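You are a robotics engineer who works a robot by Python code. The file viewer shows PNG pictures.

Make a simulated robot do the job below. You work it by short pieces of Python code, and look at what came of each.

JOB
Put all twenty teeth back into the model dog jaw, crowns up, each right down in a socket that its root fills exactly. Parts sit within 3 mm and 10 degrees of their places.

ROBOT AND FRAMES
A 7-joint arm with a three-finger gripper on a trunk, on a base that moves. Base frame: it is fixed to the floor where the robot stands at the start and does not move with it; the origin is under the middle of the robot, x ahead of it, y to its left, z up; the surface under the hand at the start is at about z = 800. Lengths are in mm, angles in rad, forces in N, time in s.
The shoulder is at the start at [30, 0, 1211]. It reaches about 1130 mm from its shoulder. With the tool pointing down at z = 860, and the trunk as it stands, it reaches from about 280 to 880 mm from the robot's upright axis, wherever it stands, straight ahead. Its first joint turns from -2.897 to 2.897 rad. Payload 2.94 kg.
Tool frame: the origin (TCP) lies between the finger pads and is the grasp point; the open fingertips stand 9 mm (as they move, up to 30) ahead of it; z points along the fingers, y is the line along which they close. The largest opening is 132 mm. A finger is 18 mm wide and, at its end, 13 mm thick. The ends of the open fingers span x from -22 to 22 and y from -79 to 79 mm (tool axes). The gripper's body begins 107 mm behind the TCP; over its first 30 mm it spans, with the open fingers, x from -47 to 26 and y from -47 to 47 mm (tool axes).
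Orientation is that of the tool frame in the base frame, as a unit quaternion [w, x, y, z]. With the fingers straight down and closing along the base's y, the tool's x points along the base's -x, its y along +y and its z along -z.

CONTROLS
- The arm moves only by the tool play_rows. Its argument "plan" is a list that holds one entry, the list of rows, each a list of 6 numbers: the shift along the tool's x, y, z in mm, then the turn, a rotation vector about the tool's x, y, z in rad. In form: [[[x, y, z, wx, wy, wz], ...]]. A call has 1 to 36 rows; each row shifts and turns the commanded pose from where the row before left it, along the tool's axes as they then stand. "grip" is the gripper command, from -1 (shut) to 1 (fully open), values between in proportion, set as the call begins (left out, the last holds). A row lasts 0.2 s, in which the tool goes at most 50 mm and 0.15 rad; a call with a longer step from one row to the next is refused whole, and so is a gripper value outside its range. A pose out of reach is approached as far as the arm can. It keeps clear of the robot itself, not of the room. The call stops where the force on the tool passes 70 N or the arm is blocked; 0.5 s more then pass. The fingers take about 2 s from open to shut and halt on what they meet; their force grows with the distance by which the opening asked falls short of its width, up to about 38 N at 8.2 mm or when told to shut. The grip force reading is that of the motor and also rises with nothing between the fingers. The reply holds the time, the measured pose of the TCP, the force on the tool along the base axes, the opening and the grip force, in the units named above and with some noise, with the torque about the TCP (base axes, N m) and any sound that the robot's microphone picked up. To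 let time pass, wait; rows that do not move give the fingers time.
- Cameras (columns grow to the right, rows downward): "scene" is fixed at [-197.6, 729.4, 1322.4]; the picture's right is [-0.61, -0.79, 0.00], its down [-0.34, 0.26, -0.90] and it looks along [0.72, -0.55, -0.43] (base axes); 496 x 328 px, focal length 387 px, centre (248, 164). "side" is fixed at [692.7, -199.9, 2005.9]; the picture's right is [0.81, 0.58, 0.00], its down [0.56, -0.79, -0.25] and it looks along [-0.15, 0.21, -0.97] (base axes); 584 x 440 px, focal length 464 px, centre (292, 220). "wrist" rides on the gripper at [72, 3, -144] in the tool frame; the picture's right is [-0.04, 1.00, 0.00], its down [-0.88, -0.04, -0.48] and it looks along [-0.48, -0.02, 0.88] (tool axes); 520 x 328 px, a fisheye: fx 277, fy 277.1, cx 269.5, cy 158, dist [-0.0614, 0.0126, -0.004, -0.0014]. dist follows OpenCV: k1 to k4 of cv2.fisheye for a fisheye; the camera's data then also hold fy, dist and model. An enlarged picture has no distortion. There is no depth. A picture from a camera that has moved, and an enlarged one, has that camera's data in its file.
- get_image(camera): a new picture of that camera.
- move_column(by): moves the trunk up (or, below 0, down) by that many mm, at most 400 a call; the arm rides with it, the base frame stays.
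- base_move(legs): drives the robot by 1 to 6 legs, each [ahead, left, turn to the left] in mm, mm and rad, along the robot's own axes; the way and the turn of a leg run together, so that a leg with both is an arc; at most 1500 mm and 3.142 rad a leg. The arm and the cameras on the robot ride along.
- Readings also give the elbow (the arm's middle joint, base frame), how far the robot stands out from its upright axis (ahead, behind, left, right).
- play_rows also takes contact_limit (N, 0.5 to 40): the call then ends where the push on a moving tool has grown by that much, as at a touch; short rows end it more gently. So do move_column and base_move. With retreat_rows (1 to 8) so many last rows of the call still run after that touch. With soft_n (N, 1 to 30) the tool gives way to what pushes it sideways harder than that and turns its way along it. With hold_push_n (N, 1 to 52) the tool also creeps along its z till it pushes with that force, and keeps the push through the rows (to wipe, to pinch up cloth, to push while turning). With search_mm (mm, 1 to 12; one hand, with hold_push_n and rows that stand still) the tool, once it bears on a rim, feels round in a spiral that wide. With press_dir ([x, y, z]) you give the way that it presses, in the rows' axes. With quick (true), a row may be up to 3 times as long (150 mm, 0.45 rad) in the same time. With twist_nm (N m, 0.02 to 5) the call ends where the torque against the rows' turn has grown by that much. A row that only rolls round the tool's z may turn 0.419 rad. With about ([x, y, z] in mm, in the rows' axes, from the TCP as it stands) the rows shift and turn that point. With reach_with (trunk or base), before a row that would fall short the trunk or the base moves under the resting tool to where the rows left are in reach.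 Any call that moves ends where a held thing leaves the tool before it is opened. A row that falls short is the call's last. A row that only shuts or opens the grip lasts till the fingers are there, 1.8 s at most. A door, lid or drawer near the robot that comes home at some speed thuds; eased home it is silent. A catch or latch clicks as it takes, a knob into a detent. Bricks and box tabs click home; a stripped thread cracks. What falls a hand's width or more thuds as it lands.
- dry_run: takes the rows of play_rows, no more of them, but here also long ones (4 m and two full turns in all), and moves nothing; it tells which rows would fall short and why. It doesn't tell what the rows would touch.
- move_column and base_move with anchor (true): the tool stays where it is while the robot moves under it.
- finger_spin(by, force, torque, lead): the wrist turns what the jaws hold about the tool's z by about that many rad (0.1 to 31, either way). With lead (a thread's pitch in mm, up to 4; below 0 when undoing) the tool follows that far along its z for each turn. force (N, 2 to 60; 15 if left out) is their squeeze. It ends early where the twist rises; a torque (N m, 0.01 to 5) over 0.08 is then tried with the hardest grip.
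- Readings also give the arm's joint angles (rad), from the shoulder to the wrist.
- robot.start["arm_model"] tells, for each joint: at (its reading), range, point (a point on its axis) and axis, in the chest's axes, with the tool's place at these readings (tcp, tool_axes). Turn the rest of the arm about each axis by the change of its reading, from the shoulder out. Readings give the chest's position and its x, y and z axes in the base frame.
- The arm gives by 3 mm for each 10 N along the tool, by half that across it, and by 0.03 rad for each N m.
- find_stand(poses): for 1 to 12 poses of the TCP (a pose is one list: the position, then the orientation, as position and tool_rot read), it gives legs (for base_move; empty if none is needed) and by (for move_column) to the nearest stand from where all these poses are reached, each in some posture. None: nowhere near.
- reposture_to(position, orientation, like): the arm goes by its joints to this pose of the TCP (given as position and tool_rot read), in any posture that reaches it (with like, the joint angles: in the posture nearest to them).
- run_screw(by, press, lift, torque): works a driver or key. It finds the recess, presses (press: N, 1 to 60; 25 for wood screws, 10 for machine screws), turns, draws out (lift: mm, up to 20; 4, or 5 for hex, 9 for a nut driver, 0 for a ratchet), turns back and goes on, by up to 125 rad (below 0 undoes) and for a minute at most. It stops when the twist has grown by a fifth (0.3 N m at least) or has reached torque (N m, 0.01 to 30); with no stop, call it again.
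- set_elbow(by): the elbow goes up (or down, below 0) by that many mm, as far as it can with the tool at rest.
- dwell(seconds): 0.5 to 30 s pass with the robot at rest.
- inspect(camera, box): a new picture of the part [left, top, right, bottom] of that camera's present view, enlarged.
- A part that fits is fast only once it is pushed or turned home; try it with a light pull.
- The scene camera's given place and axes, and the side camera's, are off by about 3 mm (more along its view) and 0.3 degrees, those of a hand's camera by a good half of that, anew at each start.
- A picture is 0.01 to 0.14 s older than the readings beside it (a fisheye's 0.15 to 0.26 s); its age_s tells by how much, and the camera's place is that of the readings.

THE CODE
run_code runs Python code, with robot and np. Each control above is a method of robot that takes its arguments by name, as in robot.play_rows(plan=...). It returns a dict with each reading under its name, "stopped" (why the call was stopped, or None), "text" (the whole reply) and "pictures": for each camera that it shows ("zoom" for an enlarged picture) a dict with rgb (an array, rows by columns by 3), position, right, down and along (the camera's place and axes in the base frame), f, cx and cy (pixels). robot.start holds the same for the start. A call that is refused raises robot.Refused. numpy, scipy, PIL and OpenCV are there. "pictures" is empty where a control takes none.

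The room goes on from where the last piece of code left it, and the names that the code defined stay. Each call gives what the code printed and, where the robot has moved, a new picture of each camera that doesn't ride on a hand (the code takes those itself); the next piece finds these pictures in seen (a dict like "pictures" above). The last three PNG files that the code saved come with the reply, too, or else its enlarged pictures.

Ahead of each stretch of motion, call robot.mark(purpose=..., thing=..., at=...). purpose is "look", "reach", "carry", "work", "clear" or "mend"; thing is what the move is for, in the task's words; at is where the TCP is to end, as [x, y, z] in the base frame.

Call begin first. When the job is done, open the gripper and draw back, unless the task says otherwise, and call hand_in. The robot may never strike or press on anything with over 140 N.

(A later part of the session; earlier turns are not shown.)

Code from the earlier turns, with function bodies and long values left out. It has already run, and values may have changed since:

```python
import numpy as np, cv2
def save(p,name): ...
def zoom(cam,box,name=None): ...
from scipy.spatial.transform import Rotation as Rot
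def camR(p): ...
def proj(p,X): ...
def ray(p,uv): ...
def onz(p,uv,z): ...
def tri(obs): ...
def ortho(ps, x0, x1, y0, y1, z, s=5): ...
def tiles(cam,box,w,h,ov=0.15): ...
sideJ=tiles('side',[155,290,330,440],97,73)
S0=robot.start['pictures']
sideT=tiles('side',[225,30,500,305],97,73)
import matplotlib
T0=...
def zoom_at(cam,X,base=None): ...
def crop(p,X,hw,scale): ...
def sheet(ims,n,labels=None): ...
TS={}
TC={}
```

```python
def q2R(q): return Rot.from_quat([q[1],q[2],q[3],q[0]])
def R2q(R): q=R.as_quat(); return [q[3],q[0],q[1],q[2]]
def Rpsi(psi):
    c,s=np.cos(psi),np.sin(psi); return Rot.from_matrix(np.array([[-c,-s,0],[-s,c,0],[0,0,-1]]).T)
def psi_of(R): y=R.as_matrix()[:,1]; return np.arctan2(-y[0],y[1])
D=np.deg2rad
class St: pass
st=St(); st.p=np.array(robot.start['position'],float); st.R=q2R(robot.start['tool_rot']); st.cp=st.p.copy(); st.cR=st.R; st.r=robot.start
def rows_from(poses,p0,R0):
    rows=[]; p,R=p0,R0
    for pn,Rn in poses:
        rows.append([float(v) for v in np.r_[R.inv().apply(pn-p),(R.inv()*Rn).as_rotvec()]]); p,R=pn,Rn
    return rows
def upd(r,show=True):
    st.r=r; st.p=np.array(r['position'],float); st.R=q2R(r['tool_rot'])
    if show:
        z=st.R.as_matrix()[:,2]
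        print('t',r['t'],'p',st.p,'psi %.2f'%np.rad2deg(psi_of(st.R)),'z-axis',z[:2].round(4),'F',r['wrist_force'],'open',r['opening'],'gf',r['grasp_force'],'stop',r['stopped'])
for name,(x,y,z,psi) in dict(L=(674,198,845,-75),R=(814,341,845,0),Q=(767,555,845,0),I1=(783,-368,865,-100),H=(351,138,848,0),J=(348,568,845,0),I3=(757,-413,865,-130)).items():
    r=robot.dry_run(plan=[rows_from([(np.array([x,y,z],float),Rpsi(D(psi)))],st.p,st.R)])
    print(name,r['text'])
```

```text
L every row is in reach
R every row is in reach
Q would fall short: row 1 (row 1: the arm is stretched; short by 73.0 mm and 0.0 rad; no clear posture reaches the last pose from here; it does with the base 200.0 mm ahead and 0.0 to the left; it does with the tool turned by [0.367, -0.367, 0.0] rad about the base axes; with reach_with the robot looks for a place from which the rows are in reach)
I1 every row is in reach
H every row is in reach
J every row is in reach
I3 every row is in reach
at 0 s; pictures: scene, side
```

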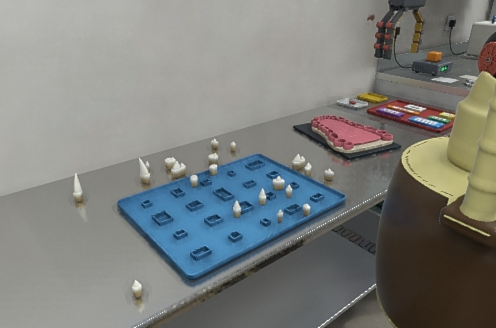

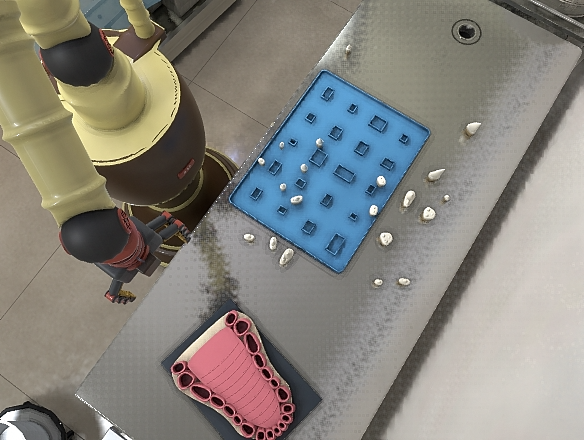

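```python
wr0T=tiles('wrist',[355,25,510,190],70,70)
sceneT=tiles('scene',[60,130,350,305],83,55)
W0=robot.get_image(camera='wrist')['pictures']['wrist']
def uncrop(p,X,hw,scale,uv):
    u,v=proj(p,X); return np.array([(uv[0]-hw)/scale+u,(uv[1]-hw)/scale+v])
keys=list(T0)
tipsS=dict(A=(129,116),B=(387,120),C=(661,97),D=(911,100),E=(1176,90),F=(138,340),G=(392,362),H=(643,369),I=(914,360),J=(1180,348),O=(1216,596),R=(668,890),S=(923,902),T=(1186,903))
tipsC=dict(A=(150,85),B=(413,75),C=(662,52),D=(930,60),E=(1189,32),F=(144,287),G=(409,318),H=(671,332),I=(926,324),J=(1180,311),O=(1165,568),R=(665,865),S=(926,877),T=(1187,868))
for k in tipsS:
    i=keys.index(k); o=np.array([i%5*260,i//5*260])
    a=uncrop(TS[k],[*T0[k],825],130,2.0,np.array(tipsS[k])-o); b=uncrop(TC[k],[*T0[k],822],130,1.7,np.array(tipsC[k])-o)
    X,e=tri([(TS[k],a),(TC[k],b)]); print(k,X.round(1),e)
save(ortho(sideT,320,700,-20,480,812,2.4),'a.png')
save(ortho(sceneT,320,700,-20,480,812,2.4),'b.png')
save(ortho(wr0T,320,700,-20,480,812,2.4),'c.png')
```

```text
A [447.5 -51.8 836.7] [2.57, 2.57]
B [508.6 -29.6 839.7] [2.64, 2.64]
C [556.7 -34.  848.9] [2.61, 2.61]
D [439.3 111.2 843.3] [2.46, 2.46]
E [455.1 187.3 850.3] [2.48, 2.48]
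F [446.7 273.  851. ] [2.11, 2.11]
G [489.4 102.8 844.4] [2.37, 2.37]
H [349.5 136.3 838.4] [1.58, 1.58]
I [366.2 206.6 840.5] [2.21, 2.21]
J [347.1 566.5 840.7] [2.38, 2.38]
O [731.1 281.1 850.4] [3.28, 3.28]
R [812.  338.5 837.9] [3.08, 3.08]
S [785.5  44.3 834.7] [3.34, 3.34]
T [838.4  83.4 837.9] [3.28, 3.28]
at 0 s; pictures: a.png, b.png, c.png
```

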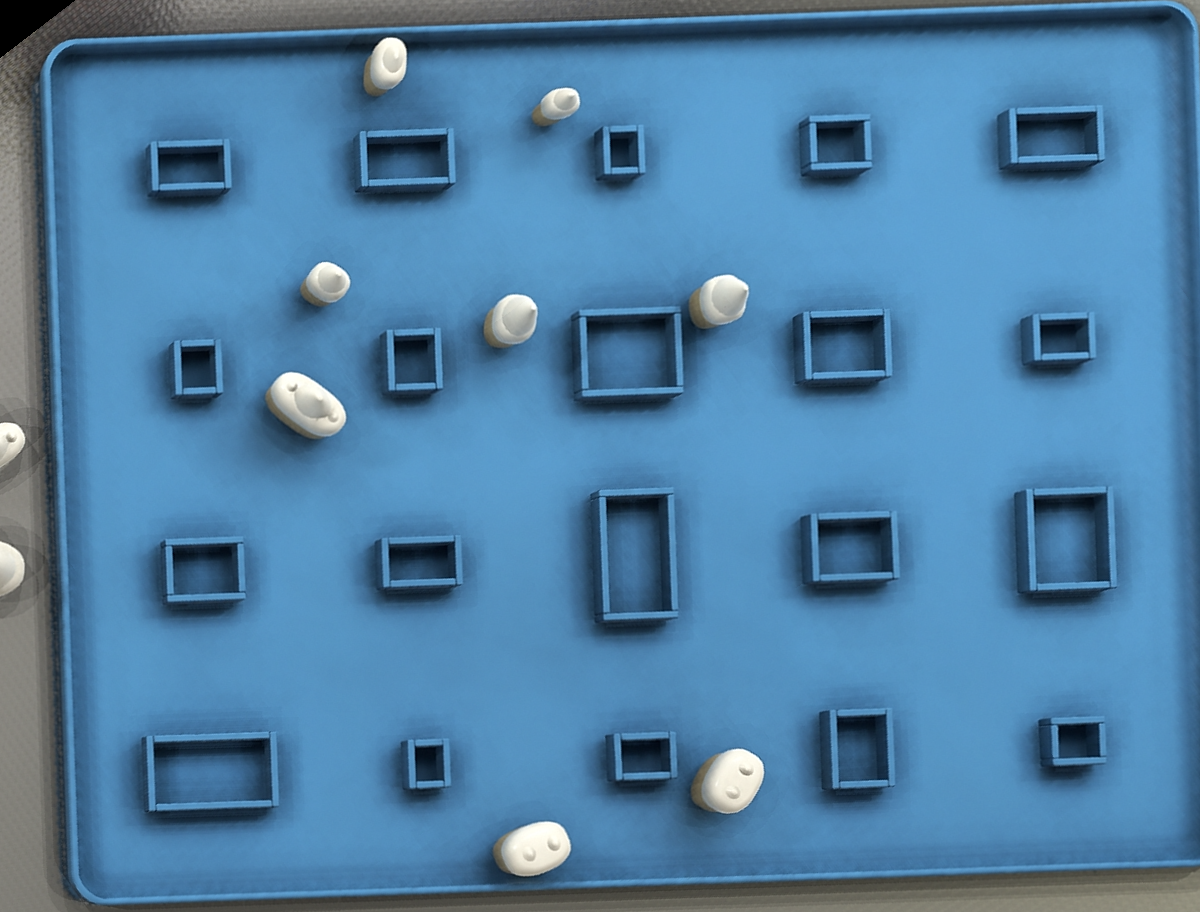

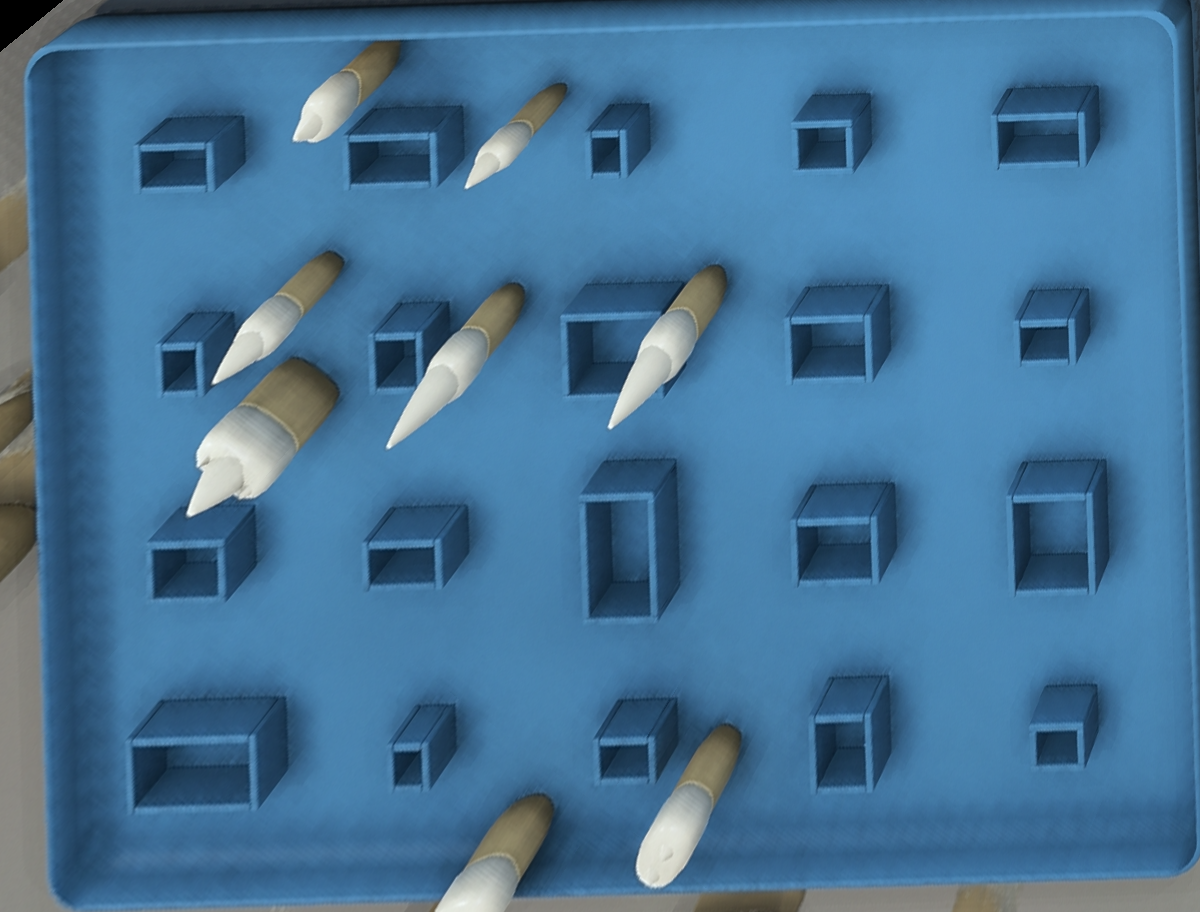

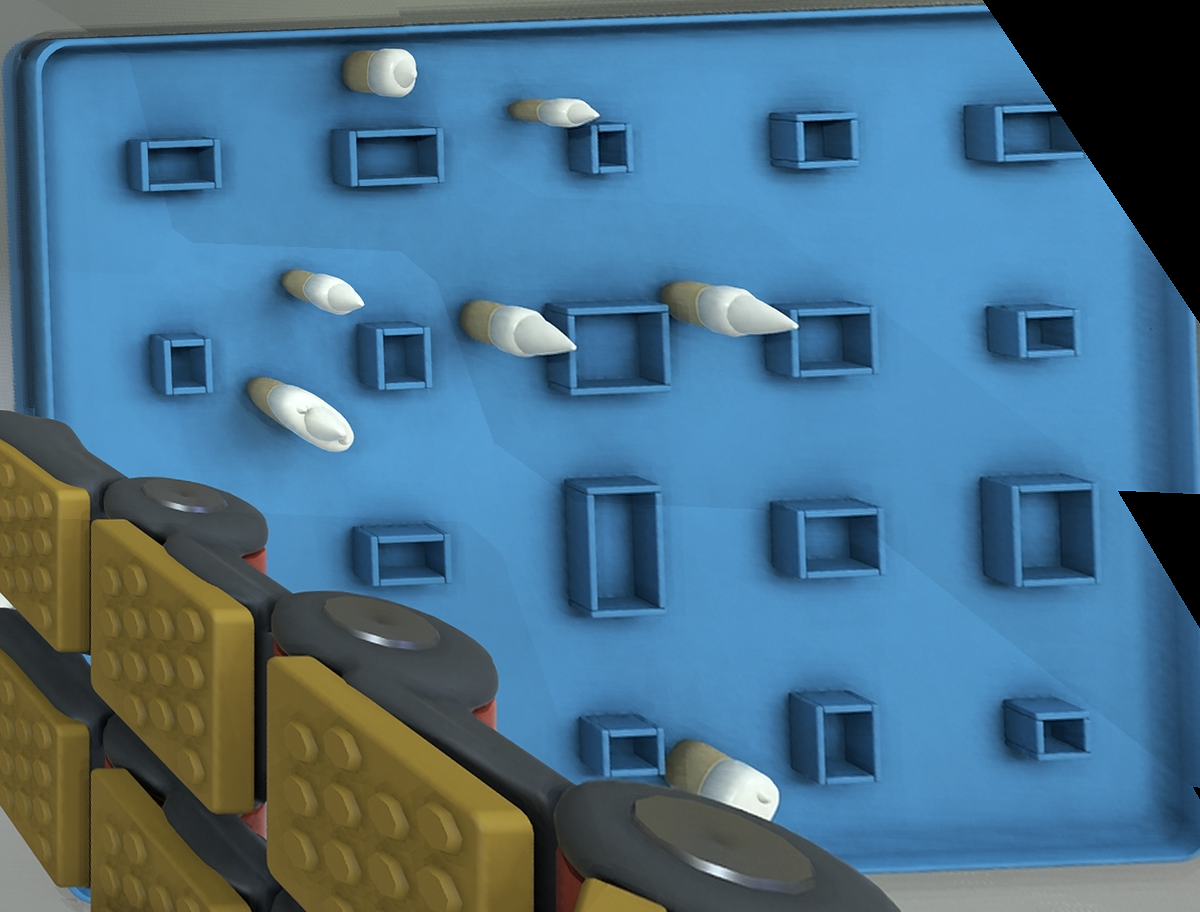

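```python
from scipy.spatial.transform import Slerp
def gcmd(w): return float(np.clip(w/66.1-1,-1,1))
def dense_path(pts,rad):
    pts=[np.asarray(p,float) for p in pts]; out=[pts[0]]
    def line(a,b):
        n=max(2,int(np.linalg.norm(b-a)/1.0)+1); return [a+(b-a)*t for t in np.linspace(0,1,n)[1:]]
    cur=pts[0]
    for i in range(1,len(pts)-1):
        a,b,c=pts[i-1],pts[i],pts[i+1]; la,lc=np.linalg.norm(b-a),np.linalg.norm(c-b)
        ra=min(rad[i-1][0],la*(0.5 if i>1 else 1.0)); rc=min(rad[i-1][1],lc*(0.5 if i<len(pts)-2 else 1.0))
        s=b+(a-b)/la*ra; e=b+(c-b)/lc*rc
        out+=line(cur,s); out+=[(1-t)**2*s+2*t*(1-t)*b+t*t*e for t in np.linspace(0,1,60)[1:]]; cur=e
    out+=line(cur,pts[-1]); return np.array(out)
def plan_poses(p0,R0,pts,R1,rad=None,turn=(0,0),vmax=45,wmax=0.135,dpsi=None):
    # turn=(a,b): no turning over the first a and last b mm
    P=dense_path([p0]+list(pts),rad or [(40,40)]*len(pts))
    if len(P)<40: P=np.array([P[0]+(P[-1]-P[0])*t for t in np.linspace(0,1,40)])
    s=np.r_[0,np.cumsum(np.linalg.norm(np.diff(P,axis=0),axis=1))]; L=s[-1]
    u=np.clip((s-turn[0])/max(L-turn[0]-turn[1],1e-6),0,1) if L>1e-3 else np.linspace(0,1,len(P))
    a0,a1=psi_of(R0),psi_of(R1)
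    if dpsi is None: dpsi=(a1-a0+np.pi)%(2*np.pi)-np.pi
    else: dpsi=dpsi+((a1-a0-dpsi+np.pi)%(2*np.pi)-np.pi)
    e0=(Rpsi(a0).inv()*R0).as_rotvec(); e1=(Rpsi(a1).inv()*R1).as_rotvec()
    ang=np.hypot(dpsi,np.linalg.norm(e1-e0))
    c=np.r_[0,np.cumsum(np.maximum(np.diff(s)/vmax,np.diff(u)*ang/wmax))]; C=c[-1]
    n=max(1,int(np.ceil(C+ (1.0 if C>0.35 else 0))))
    w=np.ones(n)
    if n>=3: w[0]=0.55; w[-1]=0.45
    elif n==2: w[:]=[0.6,0.4]
    while C*w.max()/w.sum()>1.03: w=np.insert(w,1,1.0)
    cs=np.cumsum(w)/w.sum()*C; idx=np.interp(cs,c,np.arange(len(c))) if C>0 else [len(c)-1]
    poses=[]
    for i in idx:
        p=np.array([np.interp(i,np.arange(len(P)),P[:,k]) for k in range(3)]); uu=np.interp(i,np.arange(len(P)),u)
        poses.append((p,Rpsi(a0+dpsi*uu)*Rot.from_rotvec(e0+(e1-e0)*uu)))
    poses[-1]=(np.array(pts[-1],float),R1)
    return poses
LOG=[]
def go(pts,R1=None,grip=None,rad=None,turn=(0,0),vmax=45,dpsi=None,tail=0,check=True,**kw):
    R1=st.cR if R1 is None else R1
    poses=plan_poses(st.cp,st.cR,pts,R1,rad,turn,vmax,dpsi=dpsi); rows=rows_from(poses,st.cp,st.cR)+[[0.]*6]*tail
    assert len(rows)<=36,len(rows)
    if check and len(rows)>4:
        t=robot.dry_run(plan=[rows])['text']
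        if 'every row is in reach' not in t: raise RuntimeError(t)
    if grip is not None: kw['grip']=gcmd(grip)
    r=robot.play_rows(plan=[rows],**kw); upd(r)
    st.cp,st.cR=poses[-1]
    e=st.p-st.cp; er=(st.R*st.cR.inv()).as_rotvec()
    print('  rows',len(rows),'err',e.round(2),np.rad2deg(er).round(2)); LOG.append((st.cp.copy(),st.cR,st.p.copy(),st.R,r['joint angles']))
    if r['stopped']: print(r['text'])
    return r
robot.mark(purpose='reach',thing='small molar on the tray',at=[672,194,850])
r=go([(580,50,1020)],Rpsi(D(-40)),grip=42)
print(r['text'])
W1=robot.get_image(camera='wrist')['pictures']['wrist']; save(W1,'a.png')
print({a:b for a,b in W1.items() if a!='rgb'})
```

```text
t 3.1 p [ 580.6   50.6 1024.1] psi -39.99 z-axis [0.0014 0.0038] F [0.6, -0.3, 0.2] open 41.6 gf 0.0 stop None
  rows 9 err [0.6 0.6 4.1] [ 0.22 -0.08  0.01]
t: 3.1
position: [580.6, 50.6, 1024.1]
tool_rot: [0.0, 0.342, 0.94, 0.002]
wrist_force: [0.6, -0.3, 0.2]
ft_torque: [0.01, 0.02, -0.02]
opening: 41.6
grasp_force: 0.0
joint angles: [-0.087, 0.257, 0.457, 1.677, 0.007, 0.744, 0.78]
elbow: [265.0, 18.9, 1567.3]
joints allow a turn about the tool's z of: [2.094, -3.665]
trunk travel left (down, up): [-275.0, 265.0]
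robot x, y, heading: [0.2, 1.7, 0.001]
stands out: [635.0, 270.0, 275.0, 270.0]
chest position: [3.6, 2.0, 1210.2]
chest axes: [[1.0, 0.0, -0.0045], [0.0, 1.0, -0.0013], [0.0045, 0.0013, 1.0]]
{'position': array([ 527. ,   99.2, 1167.1]), 'right': array([0.6748, 0.738 , 0.0019]), 'down': array([ 0.6485, -0.5941,  0.4758]), 'along': array([ 0.3522, -0.3199, -0.8795]), 'f': 277.0, 'cx': 269.5, 'cy': 158.0, 'fy': 277.1, 'dist': array([-0.0614,  0.0126, -0.004 , -0.0014]), 'model': 'fisheye', 'age_s': 0.203}
at 3 s; pictures: scene, side, a.png
```

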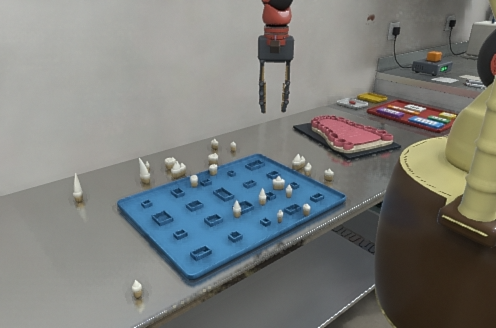

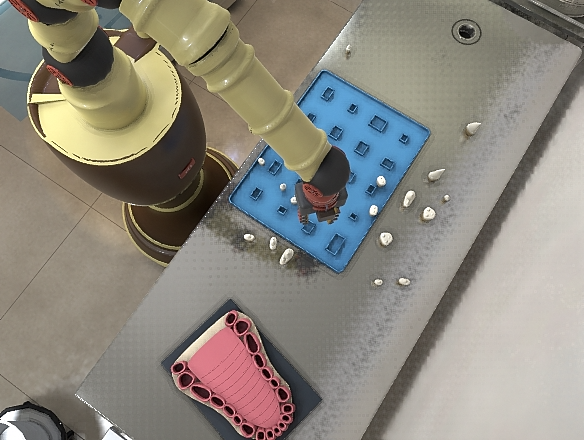

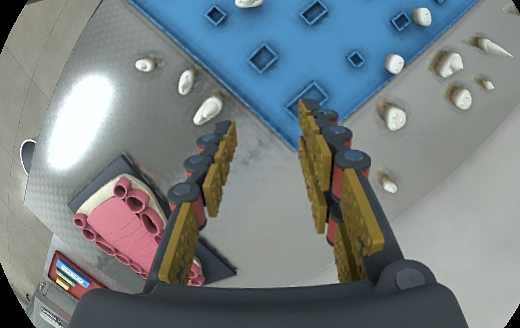

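```python
for i in range(3):
    r=robot.dwell(seconds=0.5); upd(r); print(r['tool_rot'],r['joint angles'])
    w=robot.get_image(camera='wrist')['pictures']['wrist']; print(w['position'],w['along'],w['right'])
W1=w
wr1=tiles('wrist',[110,0,510,215],70,70); print(len(wr1))
G1=zoom('scene',[235,55,318,120],'a.png')
G1w=zoom('wrist',[190,80,350,240],'b.png')
G1s=zoom('side',[275,170,372,243],'c.png')
```

```text
t 3.6 p [ 580.9   50.6 1024. ] psi -39.99 z-axis [0.0014 0.0038] F [0.5, -0.3, 0.0] open 41.6 gf 0.0 stop None
[0.0, 0.342, 0.94, 0.002] [-0.087, 0.258, 0.457, 1.677, 0.007, 0.744, 0.78]
[ 527.4   99.2 1167. ] [ 0.3516 -0.32   -0.8797] [0.6749 0.7379 0.0014]
t 4.1 p [ 580.9   50.5 1024. ] psi -39.99 z-axis [0.0014 0.0038] F [-0.5, -0.5, -0.2] open 41.6 gf 0.1 stop None
[0.0, 0.342, 0.94, 0.002] [-0.087, 0.258, 0.457, 1.677, 0.007, 0.744, 0.78]
[ 527.4   99.2 1167. ] [ 0.3516 -0.32   -0.8797] [0.6749 0.7379 0.0013]
t 4.6 p [ 580.9   50.6 1024. ] psi -39.99 z-axis [0.0014 0.0038] F [-0.1, 0.6, 0.3] open 41.6 gf 0.1 stop None
[0.0, 0.342, 0.94, 0.002] [-0.087, 0.258, 0.457, 1.677, 0.007, 0.744, 0.78]
[ 527.4   99.2 1166.9] [ 0.3516 -0.32   -0.8797] [0.6749 0.7379 0.0013]
28
at 5 s; pictures: scene, side, a.png, b.png, c.png
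```

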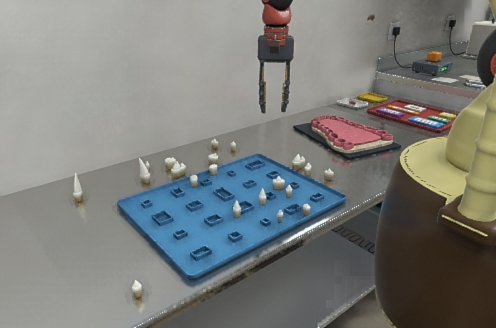

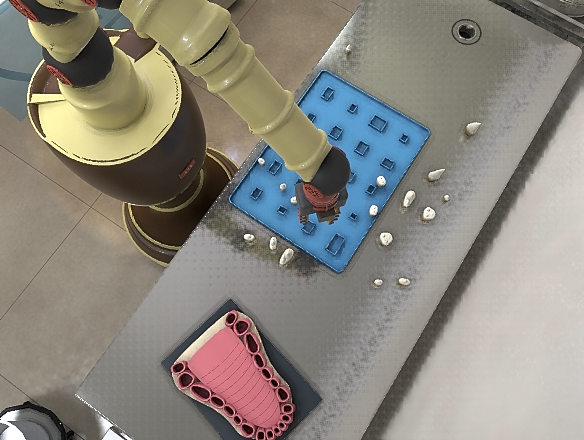

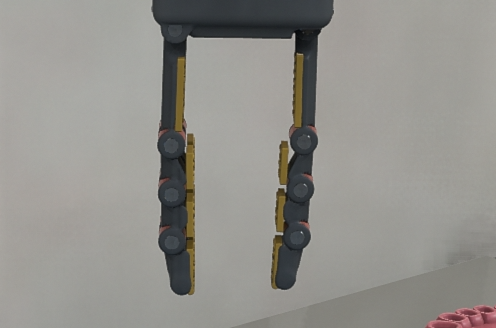

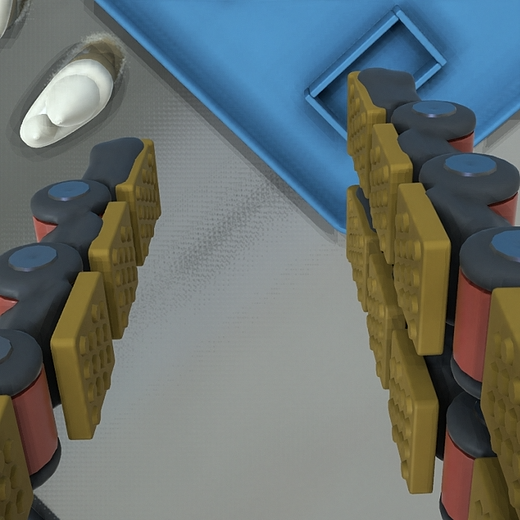

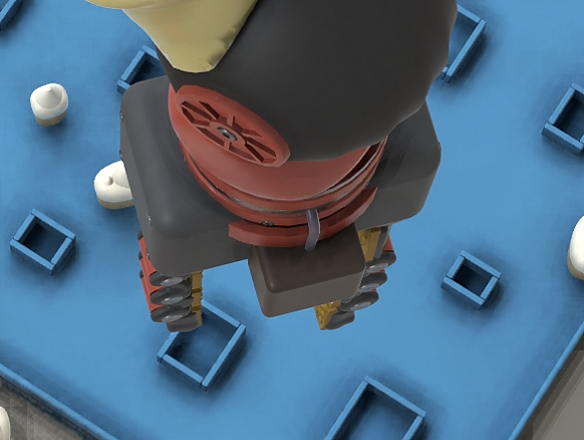

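```python
def wzoom(X,w=50,base=None):
    base=base or robot.get_image(camera='wrist')['pictures']['wrist']
    u,v=proj(base,X); l=int(np.clip(round(u-w/2),0,520-w)); t=int(np.clip(round(v-w/2),0,328-w))
    return zoom('wrist',[l,t,l+w,t+w])
TW1={k:wzoom([*T0[k],820],50,W1) for k in 'ABCKLMNOPRT'}
print([p['f'] for p in TW1.values()])
save(sheet([crop(TW1[k],[*T0[k],820],160,1.0) for k in TW1],4,list(TW1)),'a.png')
save(sheet([crop(TC[k],[*T0[k],822],300,4.0) for k in 'GFJA'],2,'GFJA'),'b.png')
```

```text
[1857.3, 1939.8, 1939.8, 1306.1, 1809.2, 1939.8, 1248.5, 1247.0, 754.1, 917.3, 1939.8]
at 5 s; pictures: a.png, b.png
```

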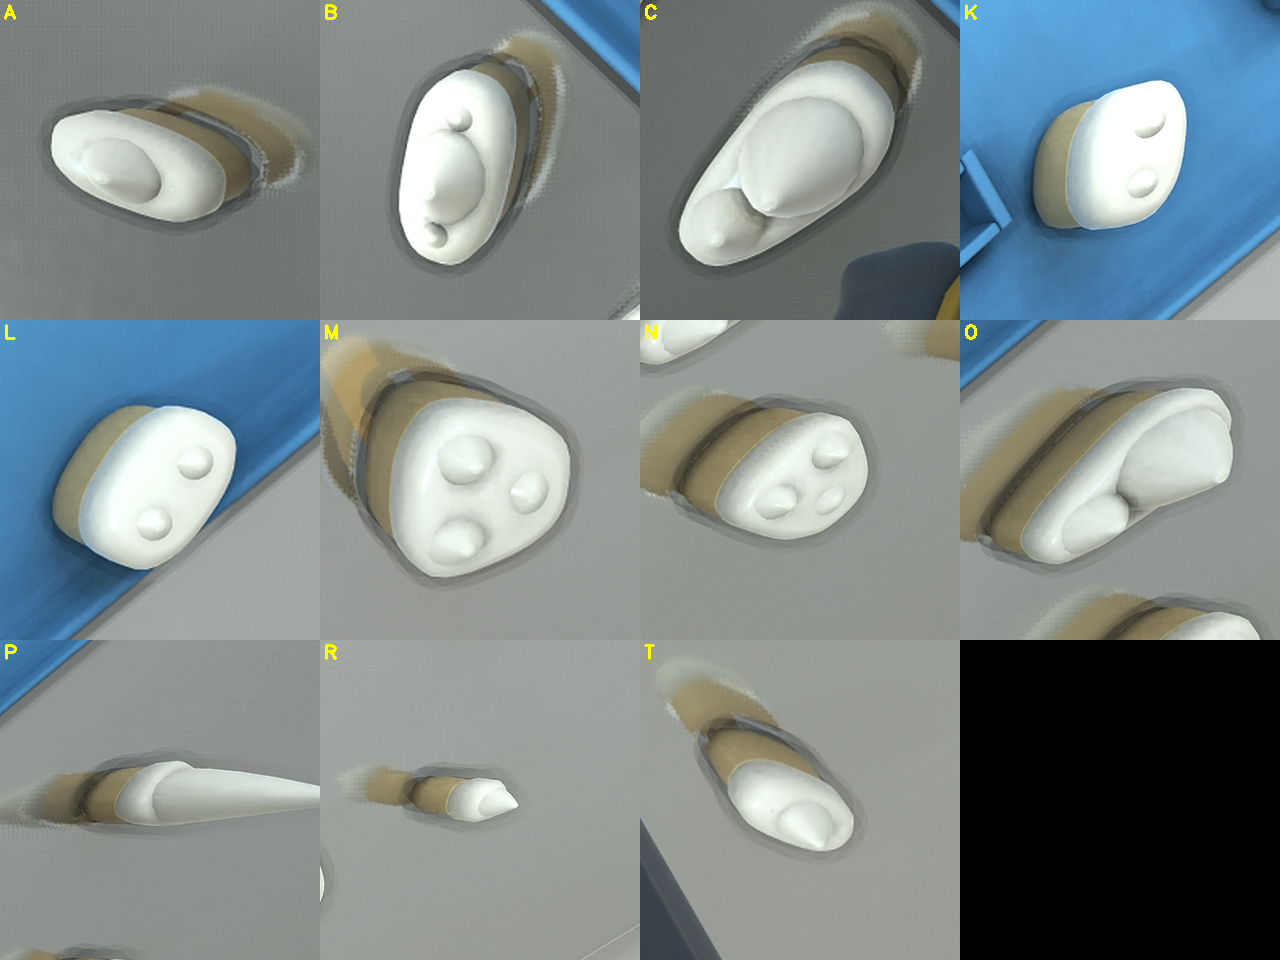

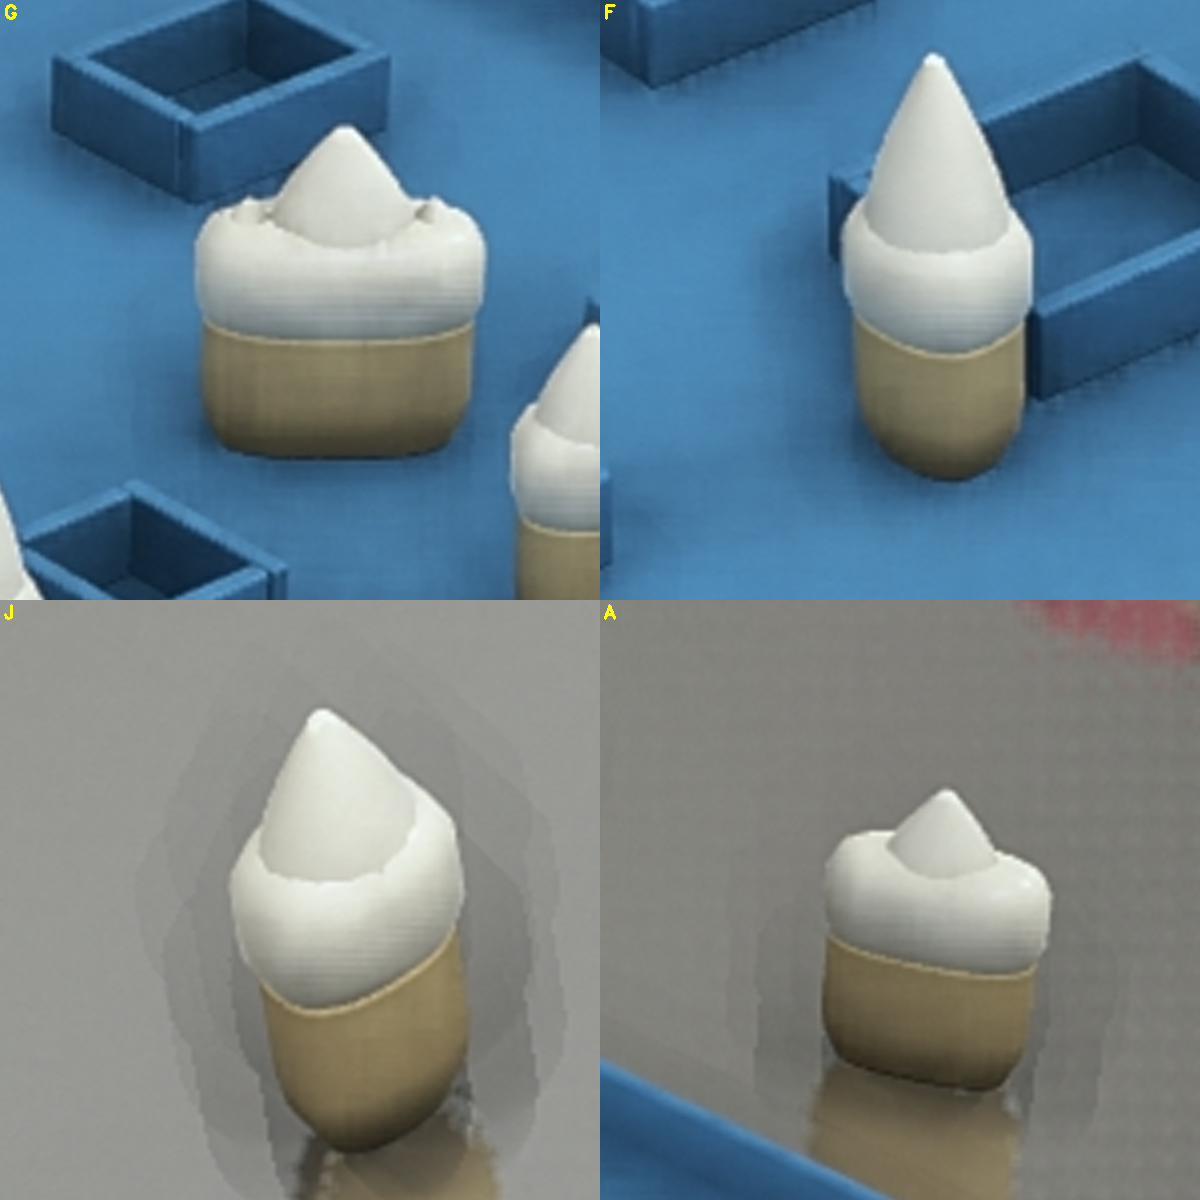

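```python
from scipy.optimize import least_squares
def camname(p):
    if 'cam' in p: return p['cam']
    for c in ('side','scene'):
        if np.linalg.norm(p['position']-S0[c]['position'])<1: return c
    return 'wrist'
PP={}
for c in ('side','scene','wrist'):
    for i in range(6): PP[f'{c}.{i}']=0.0
def corr(p,P=None):
    P=P or PP; c=camname(p); v=np.array([P[f'{c}.{i}'] for i in range(6)])
    R=camR(p); U,_,Vt=np.linalg.svd(R); R=U@Vt
    q=dict(p); q['position']=p['position']+v[:3]@R; R2=Rot.from_rotvec(v[3:]*1e-3).as_matrix()@R
    q['right'],q['down'],q['along']=R2; q['cam']=c; return q
def pin(p): q=dict(p); q.pop('model',None); q['f']=2000.; q['cx']=q['cy']=0.; return q
def oobs(p,uv,x0,y0,z,s): q=pin(p); return (q,proj(q,[x0+uv[1]/s,y0+uv[0]/s,z]))
OB={}
for k in tipsS:
    i=keys.index(k); o=np.array([i%5*260,i//5*260])
    OB[k]=[(TS[k],uncrop(TS[k],[*T0[k],825],130,2.0,np.array(tipsS[k])-o)),(TC[k],uncrop(TC[k],[*T0[k],822],130,1.7,np.array(tipsC[k])-o))]
for k,uv in dict(A=(103,180),B=(431,190),C=(771,206),O=(1220,476),R=(515,804),T=(820,842)).items():
    i=list(TW1).index(k); OB[k].append((TW1[k],uncrop(TW1[k],[*T0[k],820],160,1.0,np.array(uv)-[i%4*320,i//4*320])))
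for k,uv in dict(I=(596,114),D=(362,301),E=(574,346),F=(795,324)).items(): OB[k].append(oobs(W0,uv,320,-20,812,2.4))
for j,(a,b) in enumerate([((227,298),(220,287)),((643,376),(634,364)),((220,905),(215,886)),((424,944),(417,926))]):
    OB['j%d'%j]=[oobs(S0['side'],a,480,-460,835,3.5),oobs(W0,b,480,-460,835,3.5)]
for j,(a,b,c) in enumerate([((674,488),(653,492),(661,485)),((678,619),(657,618),(665,615)),((229,139),(213,142),(219,138)),((231,190),(215,190),(221,188)),((1104,716),(1082,724),(1089,712)),((1106,763),(1084,766),(1090,758))]):
    OB['h%d'%j]=[oobs(S0['side'],a,320,-20,812,2.4),oobs(S0['scene'],b,320,-20,812,2.4),oobs(W0,c,320,-20,812,2.4)]
cn=[f'{c}.{i}' for c in ('side','scene','wrist') for i in range(6)]
sig=np.array([3,3,4,5,5,5]*2+[1.7,1.7,2,3,3,3])
def f(v):
    P=dict(zip(cn,v)); res=[]
    for k,ob in OB.items():
        ob=[(corr(p,P),uv) for p,uv in ob]; X,_=tri(ob)
        for p,uv in ob: res+=list(np.cross(X-p['position'],ray(p,uv))/0.4)
    return np.r_[res,v/sig]
s=least_squares(f,np.zeros(18)); PP.update(zip(cn,s.x)); print(s.x.reshape(3,6).round(2))
TIP={}
for k,ob in OB.items():
    X,e=tri([(corr(p),uv) for p,uv in ob]); print(k,X.round(1),e); TIP[k]=X
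```

```text
[[-1.51 -0.38  2.54  1.93  0.03 -0.82]
 [ 0.79 -0.02 -1.29  0.03  3.74  0.63]
 [ 0.14  0.88  0.17 -0.22 -1.77 -3.42]]
A [449.1 -52.7 836. ] [0.42, 0.25, 0.43]
B [509.9 -29.8 838.8] [0.32, 0.19, 0.36]
C [558.4 -34.5 848.1] [0.25, 0.11, 0.3]
D [440.6 110.5 842. ] [0.36, 0.2, 0.41]
E [456.4 186.8 849. ] [0.3, 0.09, 0.28]
F [448.  272.3 849.3] [0.18, 0.36, 0.21]
G [490.9 102.2 843.2] [0.08, 0.08]
H [351.  135.3 837.1] [0.42, 0.42]
I [367.6 205.6 838.9] [0.24, 0.12, 0.24]
J [348.3 566.3 838. ] [0.01, 0.01]
O [732.4 281.3 848.8] [0.08, 0.12, 0.05]
R [813.3 339.  836. ] [0.36, 0.3, 0.08]
S [786.9  44.5 833.5] [0.06, 0.06]
T [839.7  83.8 836.5] [0.22, 0.18, 0.24]
j0 [ 564.2 -397.3  831.4] [0.06, 0.06]
j1 [ 586.6 -278.3  831.7] [0.09, 0.09]
j2 [ 737.9 -399.7  829.8] [0.09, 0.09]
j3 [ 749.  -341.2  830.6] [0.04, 0.04]
h0 [523.8 256.6 814. ] [0.23, 0.13, 0.16]
h1 [577.8 258.1 813.6] [0.54, 0.83, 0.36]
h2 [378.9  72.6 813.6] [0.29, 0.31, 0.06]
h3 [399.7  73.4 813.3] [0.07, 0.2, 0.16]
h4 [618.8 435.  814.3] [0.36, 0.35, 0.21]
h5 [638.1 435.8 813.8] [0.2, 0.28, 0.3]
at 5 s; pictures: none, as the robot has not moved
```

```python
import time
from scipy import ndimage as ndi
NA=40
TH=np.linspace(0,2*np.pi,NA,endpoint=False)
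def outline(a,b,k,n):
    c,s=np.cos(TH),np.sin(TH); r=(np.abs(c)**n+np.abs(s)**n)**(-1/n); u,v=r*c,r*s
    return np.stack([a*u,b*v*(1+k*u)],-1)
def offs(o,d):
    t=np.roll(o,-1,0)-np.roll(o,1,0); t/=np.linalg.norm(t,axis=1,keepdims=True); return o+d*np.stack([t[:,1],-t[:,0]],-1)
KIND=dict(A='P2',B='P3',C='P4',D='I2',E='I3',F='I3',G='P3',H='P1',I='I1',J='I2',K='M2',L='M2',M='M1',N='M1',O='P4',P='C',Q='C',R='I1',S='P1',T='P2')
dims=dict(M2=(11.8,8.2,0),M1=(13.2,14,0.2),P4=(22.3,8.7,0.25),P3=(15,6.7,0),P2=(12.2,6,0),P1=(8.7,5.2,0),C=(13.7,8.3,0.2),I3=(8.5,6.9,0),I2=(7,5.2,0),I1=(6,3.9,0))
# cusps: cx, cy, tipx, h, ra, rb
cus=dict(M2=[(0,5,0,28,2.5,2.5)][:0],M1=[(5,7,5,33,4.5,4.5),(5,-7,5,33,4.5,4.5)],P4=[(7,0,7,48,11,8.5),(-11,0,-11,38,7,5.5)],P3=[(0,0,0,38.5,8,5.5)],P2=[(0,0,0,36,6.5,5)],P1=[(0,0,0,33,5.5,4)],C=[(0,0,-8,72,12,7.5)],I3=[(0,0,0,45,7.5,6)],I2=[(0,0,0,38,6,4.7)],I1=[(0,0,0,35.5,5,3.5)])
for t,(a,b,k) in dims.items():
    PP.update({t+'.a':a,t+'.b':b,t+'.k':k})
    for j,c in enumerate(cus[t]):
        for nme,v in zip(('cx','cy','tx','h','ra','rb'),c): PP[f'{t}.{j}{nme}']=float(v)
PP.update({'n':2.6,'hr':15.0,'d0':-1.8,'z1':4.0,'d1':-0.3,'c0':0.2,'c1':1.0,'zc1':18.0,'c2':0.9,'zc2':22.0,'c3':-0.3,'zc3':24.5,'c4':-2.0,'zc4':25.5,'cp':1.5,'ztab':800.5,'ztray':804.0})
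GLOB=['n','hr','d0','d1','c0','c1','c2','c3','zc3','zc4','cp']
def tnames(t): return [k for k in PP if k.startswith(t+'.')]
CT=np.linspace(0,2*np.pi,16,endpoint=False); CU=np.array([0,.2,.4,.6,.8,.97])
def parts(t,P):
    o=outline(P[t+'.a'],P[t+'.b'],P[t+'.k'],P['n'])
    ring=lambda d,z: np.c_[offs(o,d),np.full(NA,z)]
    root=np.vstack([ring(P['d0'],0),ring(P['d1'],P['z1']),ring(0,8),ring(0,P['hr'])])
    col=np.vstack([ring(P['c0'],P['hr']),ring(P['c1'],P['zc1']),ring(P['c2'],P['zc2']),ring(P['c3'],P['zc3']),ring(P['c4'],P['zc4'])])
    out=[root,col]
    for j in range(len(cus[t])):
        g=lambda s:P[f'{t}.{j}{s}']; zb=24.0; L=[]
        for u in CU:
            r=1-u**P['cp']; L.append(np.c_[g('cx')+(g('tx')-g('cx'))*u**1.7+g('ra')*r*np.cos(CT),g('cy')+g('rb')*r*np.sin(CT),np.full(16,zb+(g('h')-zb)*u/0.97)])
        out.append(np.vstack(L))
    return out
def feat(p):
    if '_f' not in p:
        im=p['rgb'].astype(np.float32); sg=1.0
        p['_f']=(ndi.gaussian_filter(im.min(2),sg),ndi.gaussian_filter((im[...,1]-im[...,2])/(im.sum(2)+30)*400,sg+0.3),ndi.gaussian_filter(im[...,0],sg))
    return p['_f']
def samp(img,uv): return ndi.map_coordinates(img,[uv[...,1],uv[...,0]],order=1,mode='nearest')
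def hull_samples(uv,step):
    h=cv2.convexHull(uv.astype(np.float32),returnPoints=False)[:,0]; poly=uv[h]; cen=poly.mean(0)
    j0,j1=h,np.roll(h,-1); Ls=np.linalg.norm(uv[j1]-uv[j0],axis=1); cs=np.r_[0,np.cumsum(Ls)]
    s=np.arange(step/2,cs[-1],step); i=np.clip(np.searchsorted(cs,s)-1,0,len(h)-1); t=(s-cs[i])/np.maximum(Ls[i],1e-9)
    a,b=j0[i],j1[i]; q=uv[a]*(1-t[:,None])+uv[b]*t[:,None]; d=uv[b]-uv[a]; nrm=np.stack([d[:,1],-d[:,0]],-1); nrm/=np.linalg.norm(nrm,axis=1,keepdims=True)+1e-9
    nrm*=np.sign(((q-cen)*nrm).sum(1))[:,None]
    return a,b,t,q,nrm,poly.astype(np.float32)
def inside(poly,q,m=0): return np.array([cv2.pointPolygonTest(poly,(float(x),float(y)),True)>m for x,y in q],bool)
def search(img,q,nrm,rng,sign=1):
    ts=np.arange(-rng-1,rng+1.01,0.5); v=samp(img,q[:,None]+ts[None,:,None]*nrm[:,None]); g=sign*(v[:,:-4]-v[:,4:])/2; tt=ts[2:-2]
    sc=g*np.exp(-0.5*(tt/(rng*0.9))**2); j=np.clip(sc.argmax(1),1,len(tt)-2); I=np.arange(len(q))
    y0,y1,y2=g[I,j-1],g[I,j],g[I,j+1]; den=y0-2*y1+y2; dl=np.clip(np.where(np.abs(den)>1e-6,0.5*(y0-y2)/np.where(np.abs(den)>1e-6,den,1),0),-1,1)
    return tt[j]+0.5*dl,y1
class TB:
    # one tooth in one picture; pose(P) gives (R matrix, origin) in the base frame
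    def __init__(s,p,t,pose,pn,w=1.0,mask=None,cusps=True): s.p,s.t,s.pose,s.pn,s.w,s.mask,s.cusps=p,t,pose,pn,w,mask,cusps; s.cam=camname(p)
    def names(s): return s.pn+tnames(s.t)+GLOB+[f'{s.cam}.{i}' for i in range(6)]
    def uvs(s,P):
        R,o=s.pose(P); c=corr(s.p,P); return [proj(c,x@R.T+o) for x in parts(s.t,P)]
    def match(s,P,rng_mm):
        R,o=s.pose(P); s.mm=((o+[0,0,18]-s.p['position'])@s.p['along'])/s.p['f']; U=s.uvs(P); F=feat(s.p); rng=max(2.0,rng_mm/s.mm)
        H=[hull_samples(u,max(2.0,0.9/s.mm)) for u in U]; off=np.cumsum([0]+[len(u) for u in U]); A=[];B=[];T=[];E=[];N=[];Wt=[]
        hh,ww=s.p['rgb'].shape[:2]
        for i,(a,b,t,q,nrm,poly) in enumerate(H):
            if i>1 and not s.cusps: continue
            ok=(q[:,0]>rng+2)&(q[:,0]<ww-rng-3)&(q[:,1]>rng+2)&(q[:,1]<hh-rng-3)
            for j,h in enumerate(H):
                if j!=i and j>0: ok&=~inside(h[5],q,-0.5/s.mm)
            if s.mask is not None: ok&=samp(s.mask,q+nrm*0.7/s.mm)<0.5
            d,g=search(F[1] if i==0 else F[0],q,nrm,rng)
            ok&=g>(2.0 if i==0 else 2.5); w=np.clip(g/(8 if i==0 else 10),0,1)*(0.6 if i==0 else 1.0 if i==1 else 0.7)
            A.append(a[ok]+off[i]);B.append(b[ok]+off[i]);T.append(t[ok]);E.append((q+d[:,None]*nrm)[ok]);N.append(nrm[ok]);Wt.append(w[ok])
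        s.A,s.B,s.T,s.E,s.N,s.W=[np.concatenate(x) for x in (A,B,T,E,N,Wt)]; s.ntot=len(s.A)
    def res(s,P):
        u=np.vstack(s.uvs(P)); q=u[s.A]*(1-s.T[:,None])+u[s.B]*s.T[:,None]; return ((q-s.E)*s.N).sum(1)*s.mm
    def draw(s,P,hw=130,mmw=26):
        R,o=s.pose(P); c=corr(s.p,P); X=o+R@[0,0,20]; mm=((X-c['position'])@c['along'])/c['f']; sc=hw/(mmw/mm)
        im=crop(c,X,hw,sc); u0=proj(c,X)
        for i,u in enumerate(s.uvs(P)):
            h=cv2.convexHull(((u-u0)*sc+hw).astype(np.float32)); cv2.polylines(im,[(h*16).astype(np.int32)],True,(255,0,0) if i else (0,255,0),1,cv2.LINE_AA,4)
        return im
def solve(blocks,free,P,rngs,prior=None,c=0.25,verbose=False,inner=2):
    idx={k:i for i,k in enumerate(free)}; prior=prior or {}
    for rng in rngs:
        for b in blocks: b.match(P,rng)
        for it in range(inner):
            H=np.zeros((len(free),)*2); g=np.zeros(len(free)); tot=[]
            for b in blocks:
                if len(b.W)==0: continue
                r=b.res(P); nm=[k for k in dict.fromkeys(b.names()) if k in idx]; J=np.zeros((len(r),len(nm)))
                for j,k in enumerate(nm):
                    v=P[k]; P[k]=v+1e-3; J[:,j]=(b.res(P)-r)/1e-3; P[k]=v
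                cc=max(c,rng*0.3); w=b.W*b.w/(1+(r/cc)**2)/0.4**2; ii=[idx[k] for k in nm]
                H[np.ix_(ii,ii)]+=J.T@(J*w[:,None]); g[ii]+=J.T@(r*w); tot.append(np.abs(r))
            for k,i in idx.items():
                if k in prior: m,sg=prior[k]; H[i,i]+=1/sg**2; g[i]+=(P[k]-m)/sg**2
                H[i,i]+=0.02
            d=-np.linalg.solve(H,g)
            for k,i in idx.items(): P[k]+=d[i]
        if verbose: print(rng,'median',np.median(np.concatenate(tot)).round(3),'step',np.abs(d).max().round(3))
    return H
ONTRAY='DEFGHIKL'
def stand_pose(k):
    def f(P):
        a=D(P[k+'_yaw']); c,s=np.cos(a),np.sin(a)
        return np.array([[c,-s,0],[s,c,0],[0,0,1.]]),np.array([P[k+'_x'],P[k+'_y'],P['ztray' if k in ONTRAY else 'ztab']])
    return f
def spn(k): return [k+'_x',k+'_y',k+'_yaw']
yaw0=dict(A=22,B=122,C=90,D=0,E=0,F=0,G=53,H=-17,I=0,J=0,K=145,L=105,M=-126,N=-165,O=95,P=35,Q=0,R=0,S=28,T=25)
for k in T0:
    xy=TIP[k][:2] if k in TIP and k not in 'CO' else np.array(T0[k])+dict(C=(0,-4),O=(0,-4),P=(0,-2),Q=(0,-2)).get(k,(0,-1.5))
    PP[k+'_x'],PP[k+'_y'],PP[k+'_yaw']=float(xy[0]),float(xy[1]),float(yaw0[k])
def best_tile(ps,X):
    m=[min(*proj(p,X),*(np.array(p['rgb'].shape[1::-1])-proj(p,X))) for p in ps]; return ps[int(np.argmax(m))]
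BL={}
for k in T0:
    ps=[TS[k],TC[k]]+([TW1[k]] if k in TW1 else [])+([best_tile(wr0T,[*T0[k],822])] if k in 'DEFGHI' else [])
    BL[k]=[TB(p,KIND[k],stand_pose(k),spn(k)+['ztab','ztray']) for p in ps]
def score(bs,P):
    s=0
    for b in bs: b.match(P,0.8); r=b.res(P); s+=(b.W*np.exp(-0.5*(r/0.3)**2)).sum()
    return s
t0=time.time()
for k in T0:
    best=None; cands=[yaw0[k]] if k not in 'DEFIJRPQ' else (range(0,180,45) if k not in 'PQ' else range(0,360,45))
    for y in cands:
        P=dict(PP); P[k+'_yaw']=float(y); solve(BL[k],spn(k),P,[3,2,1.2],inner=1); sc=score(BL[k],P)
        if best is None or sc>best[0]: best=(sc,P)
    for n in spn(k): PP[n]=best[1][n]
    print(k,KIND[k],[round(PP[n],1) for n in spn(k)],round(best[0]))
print(time.time()-t0)
save(sheet([BL[k][0].draw(PP) for k in T0],5,list(T0)),'a.png')
save(sheet([BL[k][1].draw(PP) for k in T0],5,list(T0)),'b.png')
```

```text
A P2 [np.float64(448.6), np.float64(-52.8), np.float64(26.4)] 127
B P3 [np.float64(509.5), np.float64(-29.6), np.float64(118.3)] 80
C P4 [np.float64(557.7), np.float64(-39.3), np.float64(87.7)] 101
D I2 [np.float64(441.0), np.float64(110.2), np.float64(50.7)] 119
E I3 [np.float64(456.3), np.float64(186.7), np.float64(0.5)] 145
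F I3 [np.float64(448.2), np.float64(272.5), np.float64(14.4)] 136
G P3 [np.float64(491.1), np.float64(101.9), np.float64(52.8)] 157
H P1 [np.float64(351.1), np.float64(135.3), np.float64(-3.0)] 143
I I1 [np.float64(367.6), np.float64(205.7), np.float64(91.1)] 92
J I2 [np.float64(347.5), np.float64(566.2), np.float64(115.8)] 63
K M2 [np.float64(646.1), np.float64(276.5), np.float64(147.4)] 126
L M2 [np.float64(674.0), np.float64(195.7), np.float64(107.4)] 114
M M1 [np.float64(741.8), np.float64(151.9), np.float64(-127.9)] 134
N M1 [np.float64(798.8), np.float64(273.4), np.float64(-164.0)] 115
O P4 [np.float64(732.9), np.float64(275.7), np.float64(98.4)] 117
P C [np.float64(753.7), np.float64(372.5), np.float64(217.4)] 127
Q C [np.float64(767.2), np.float64(552.1), np.float64(141.5)] 75
R I1 [np.float64(814.1), np.float64(339.5), np.float64(113.1)] 74
S P1 [np.float64(786.9), np.float64(44.5), np.float64(30.5)] 55
T P2 [np.float64(840.0), np.float64(83.7), np.float64(25.4)] 99
8.971355199813843
at 5 s; pictures: a.png, b.png
```

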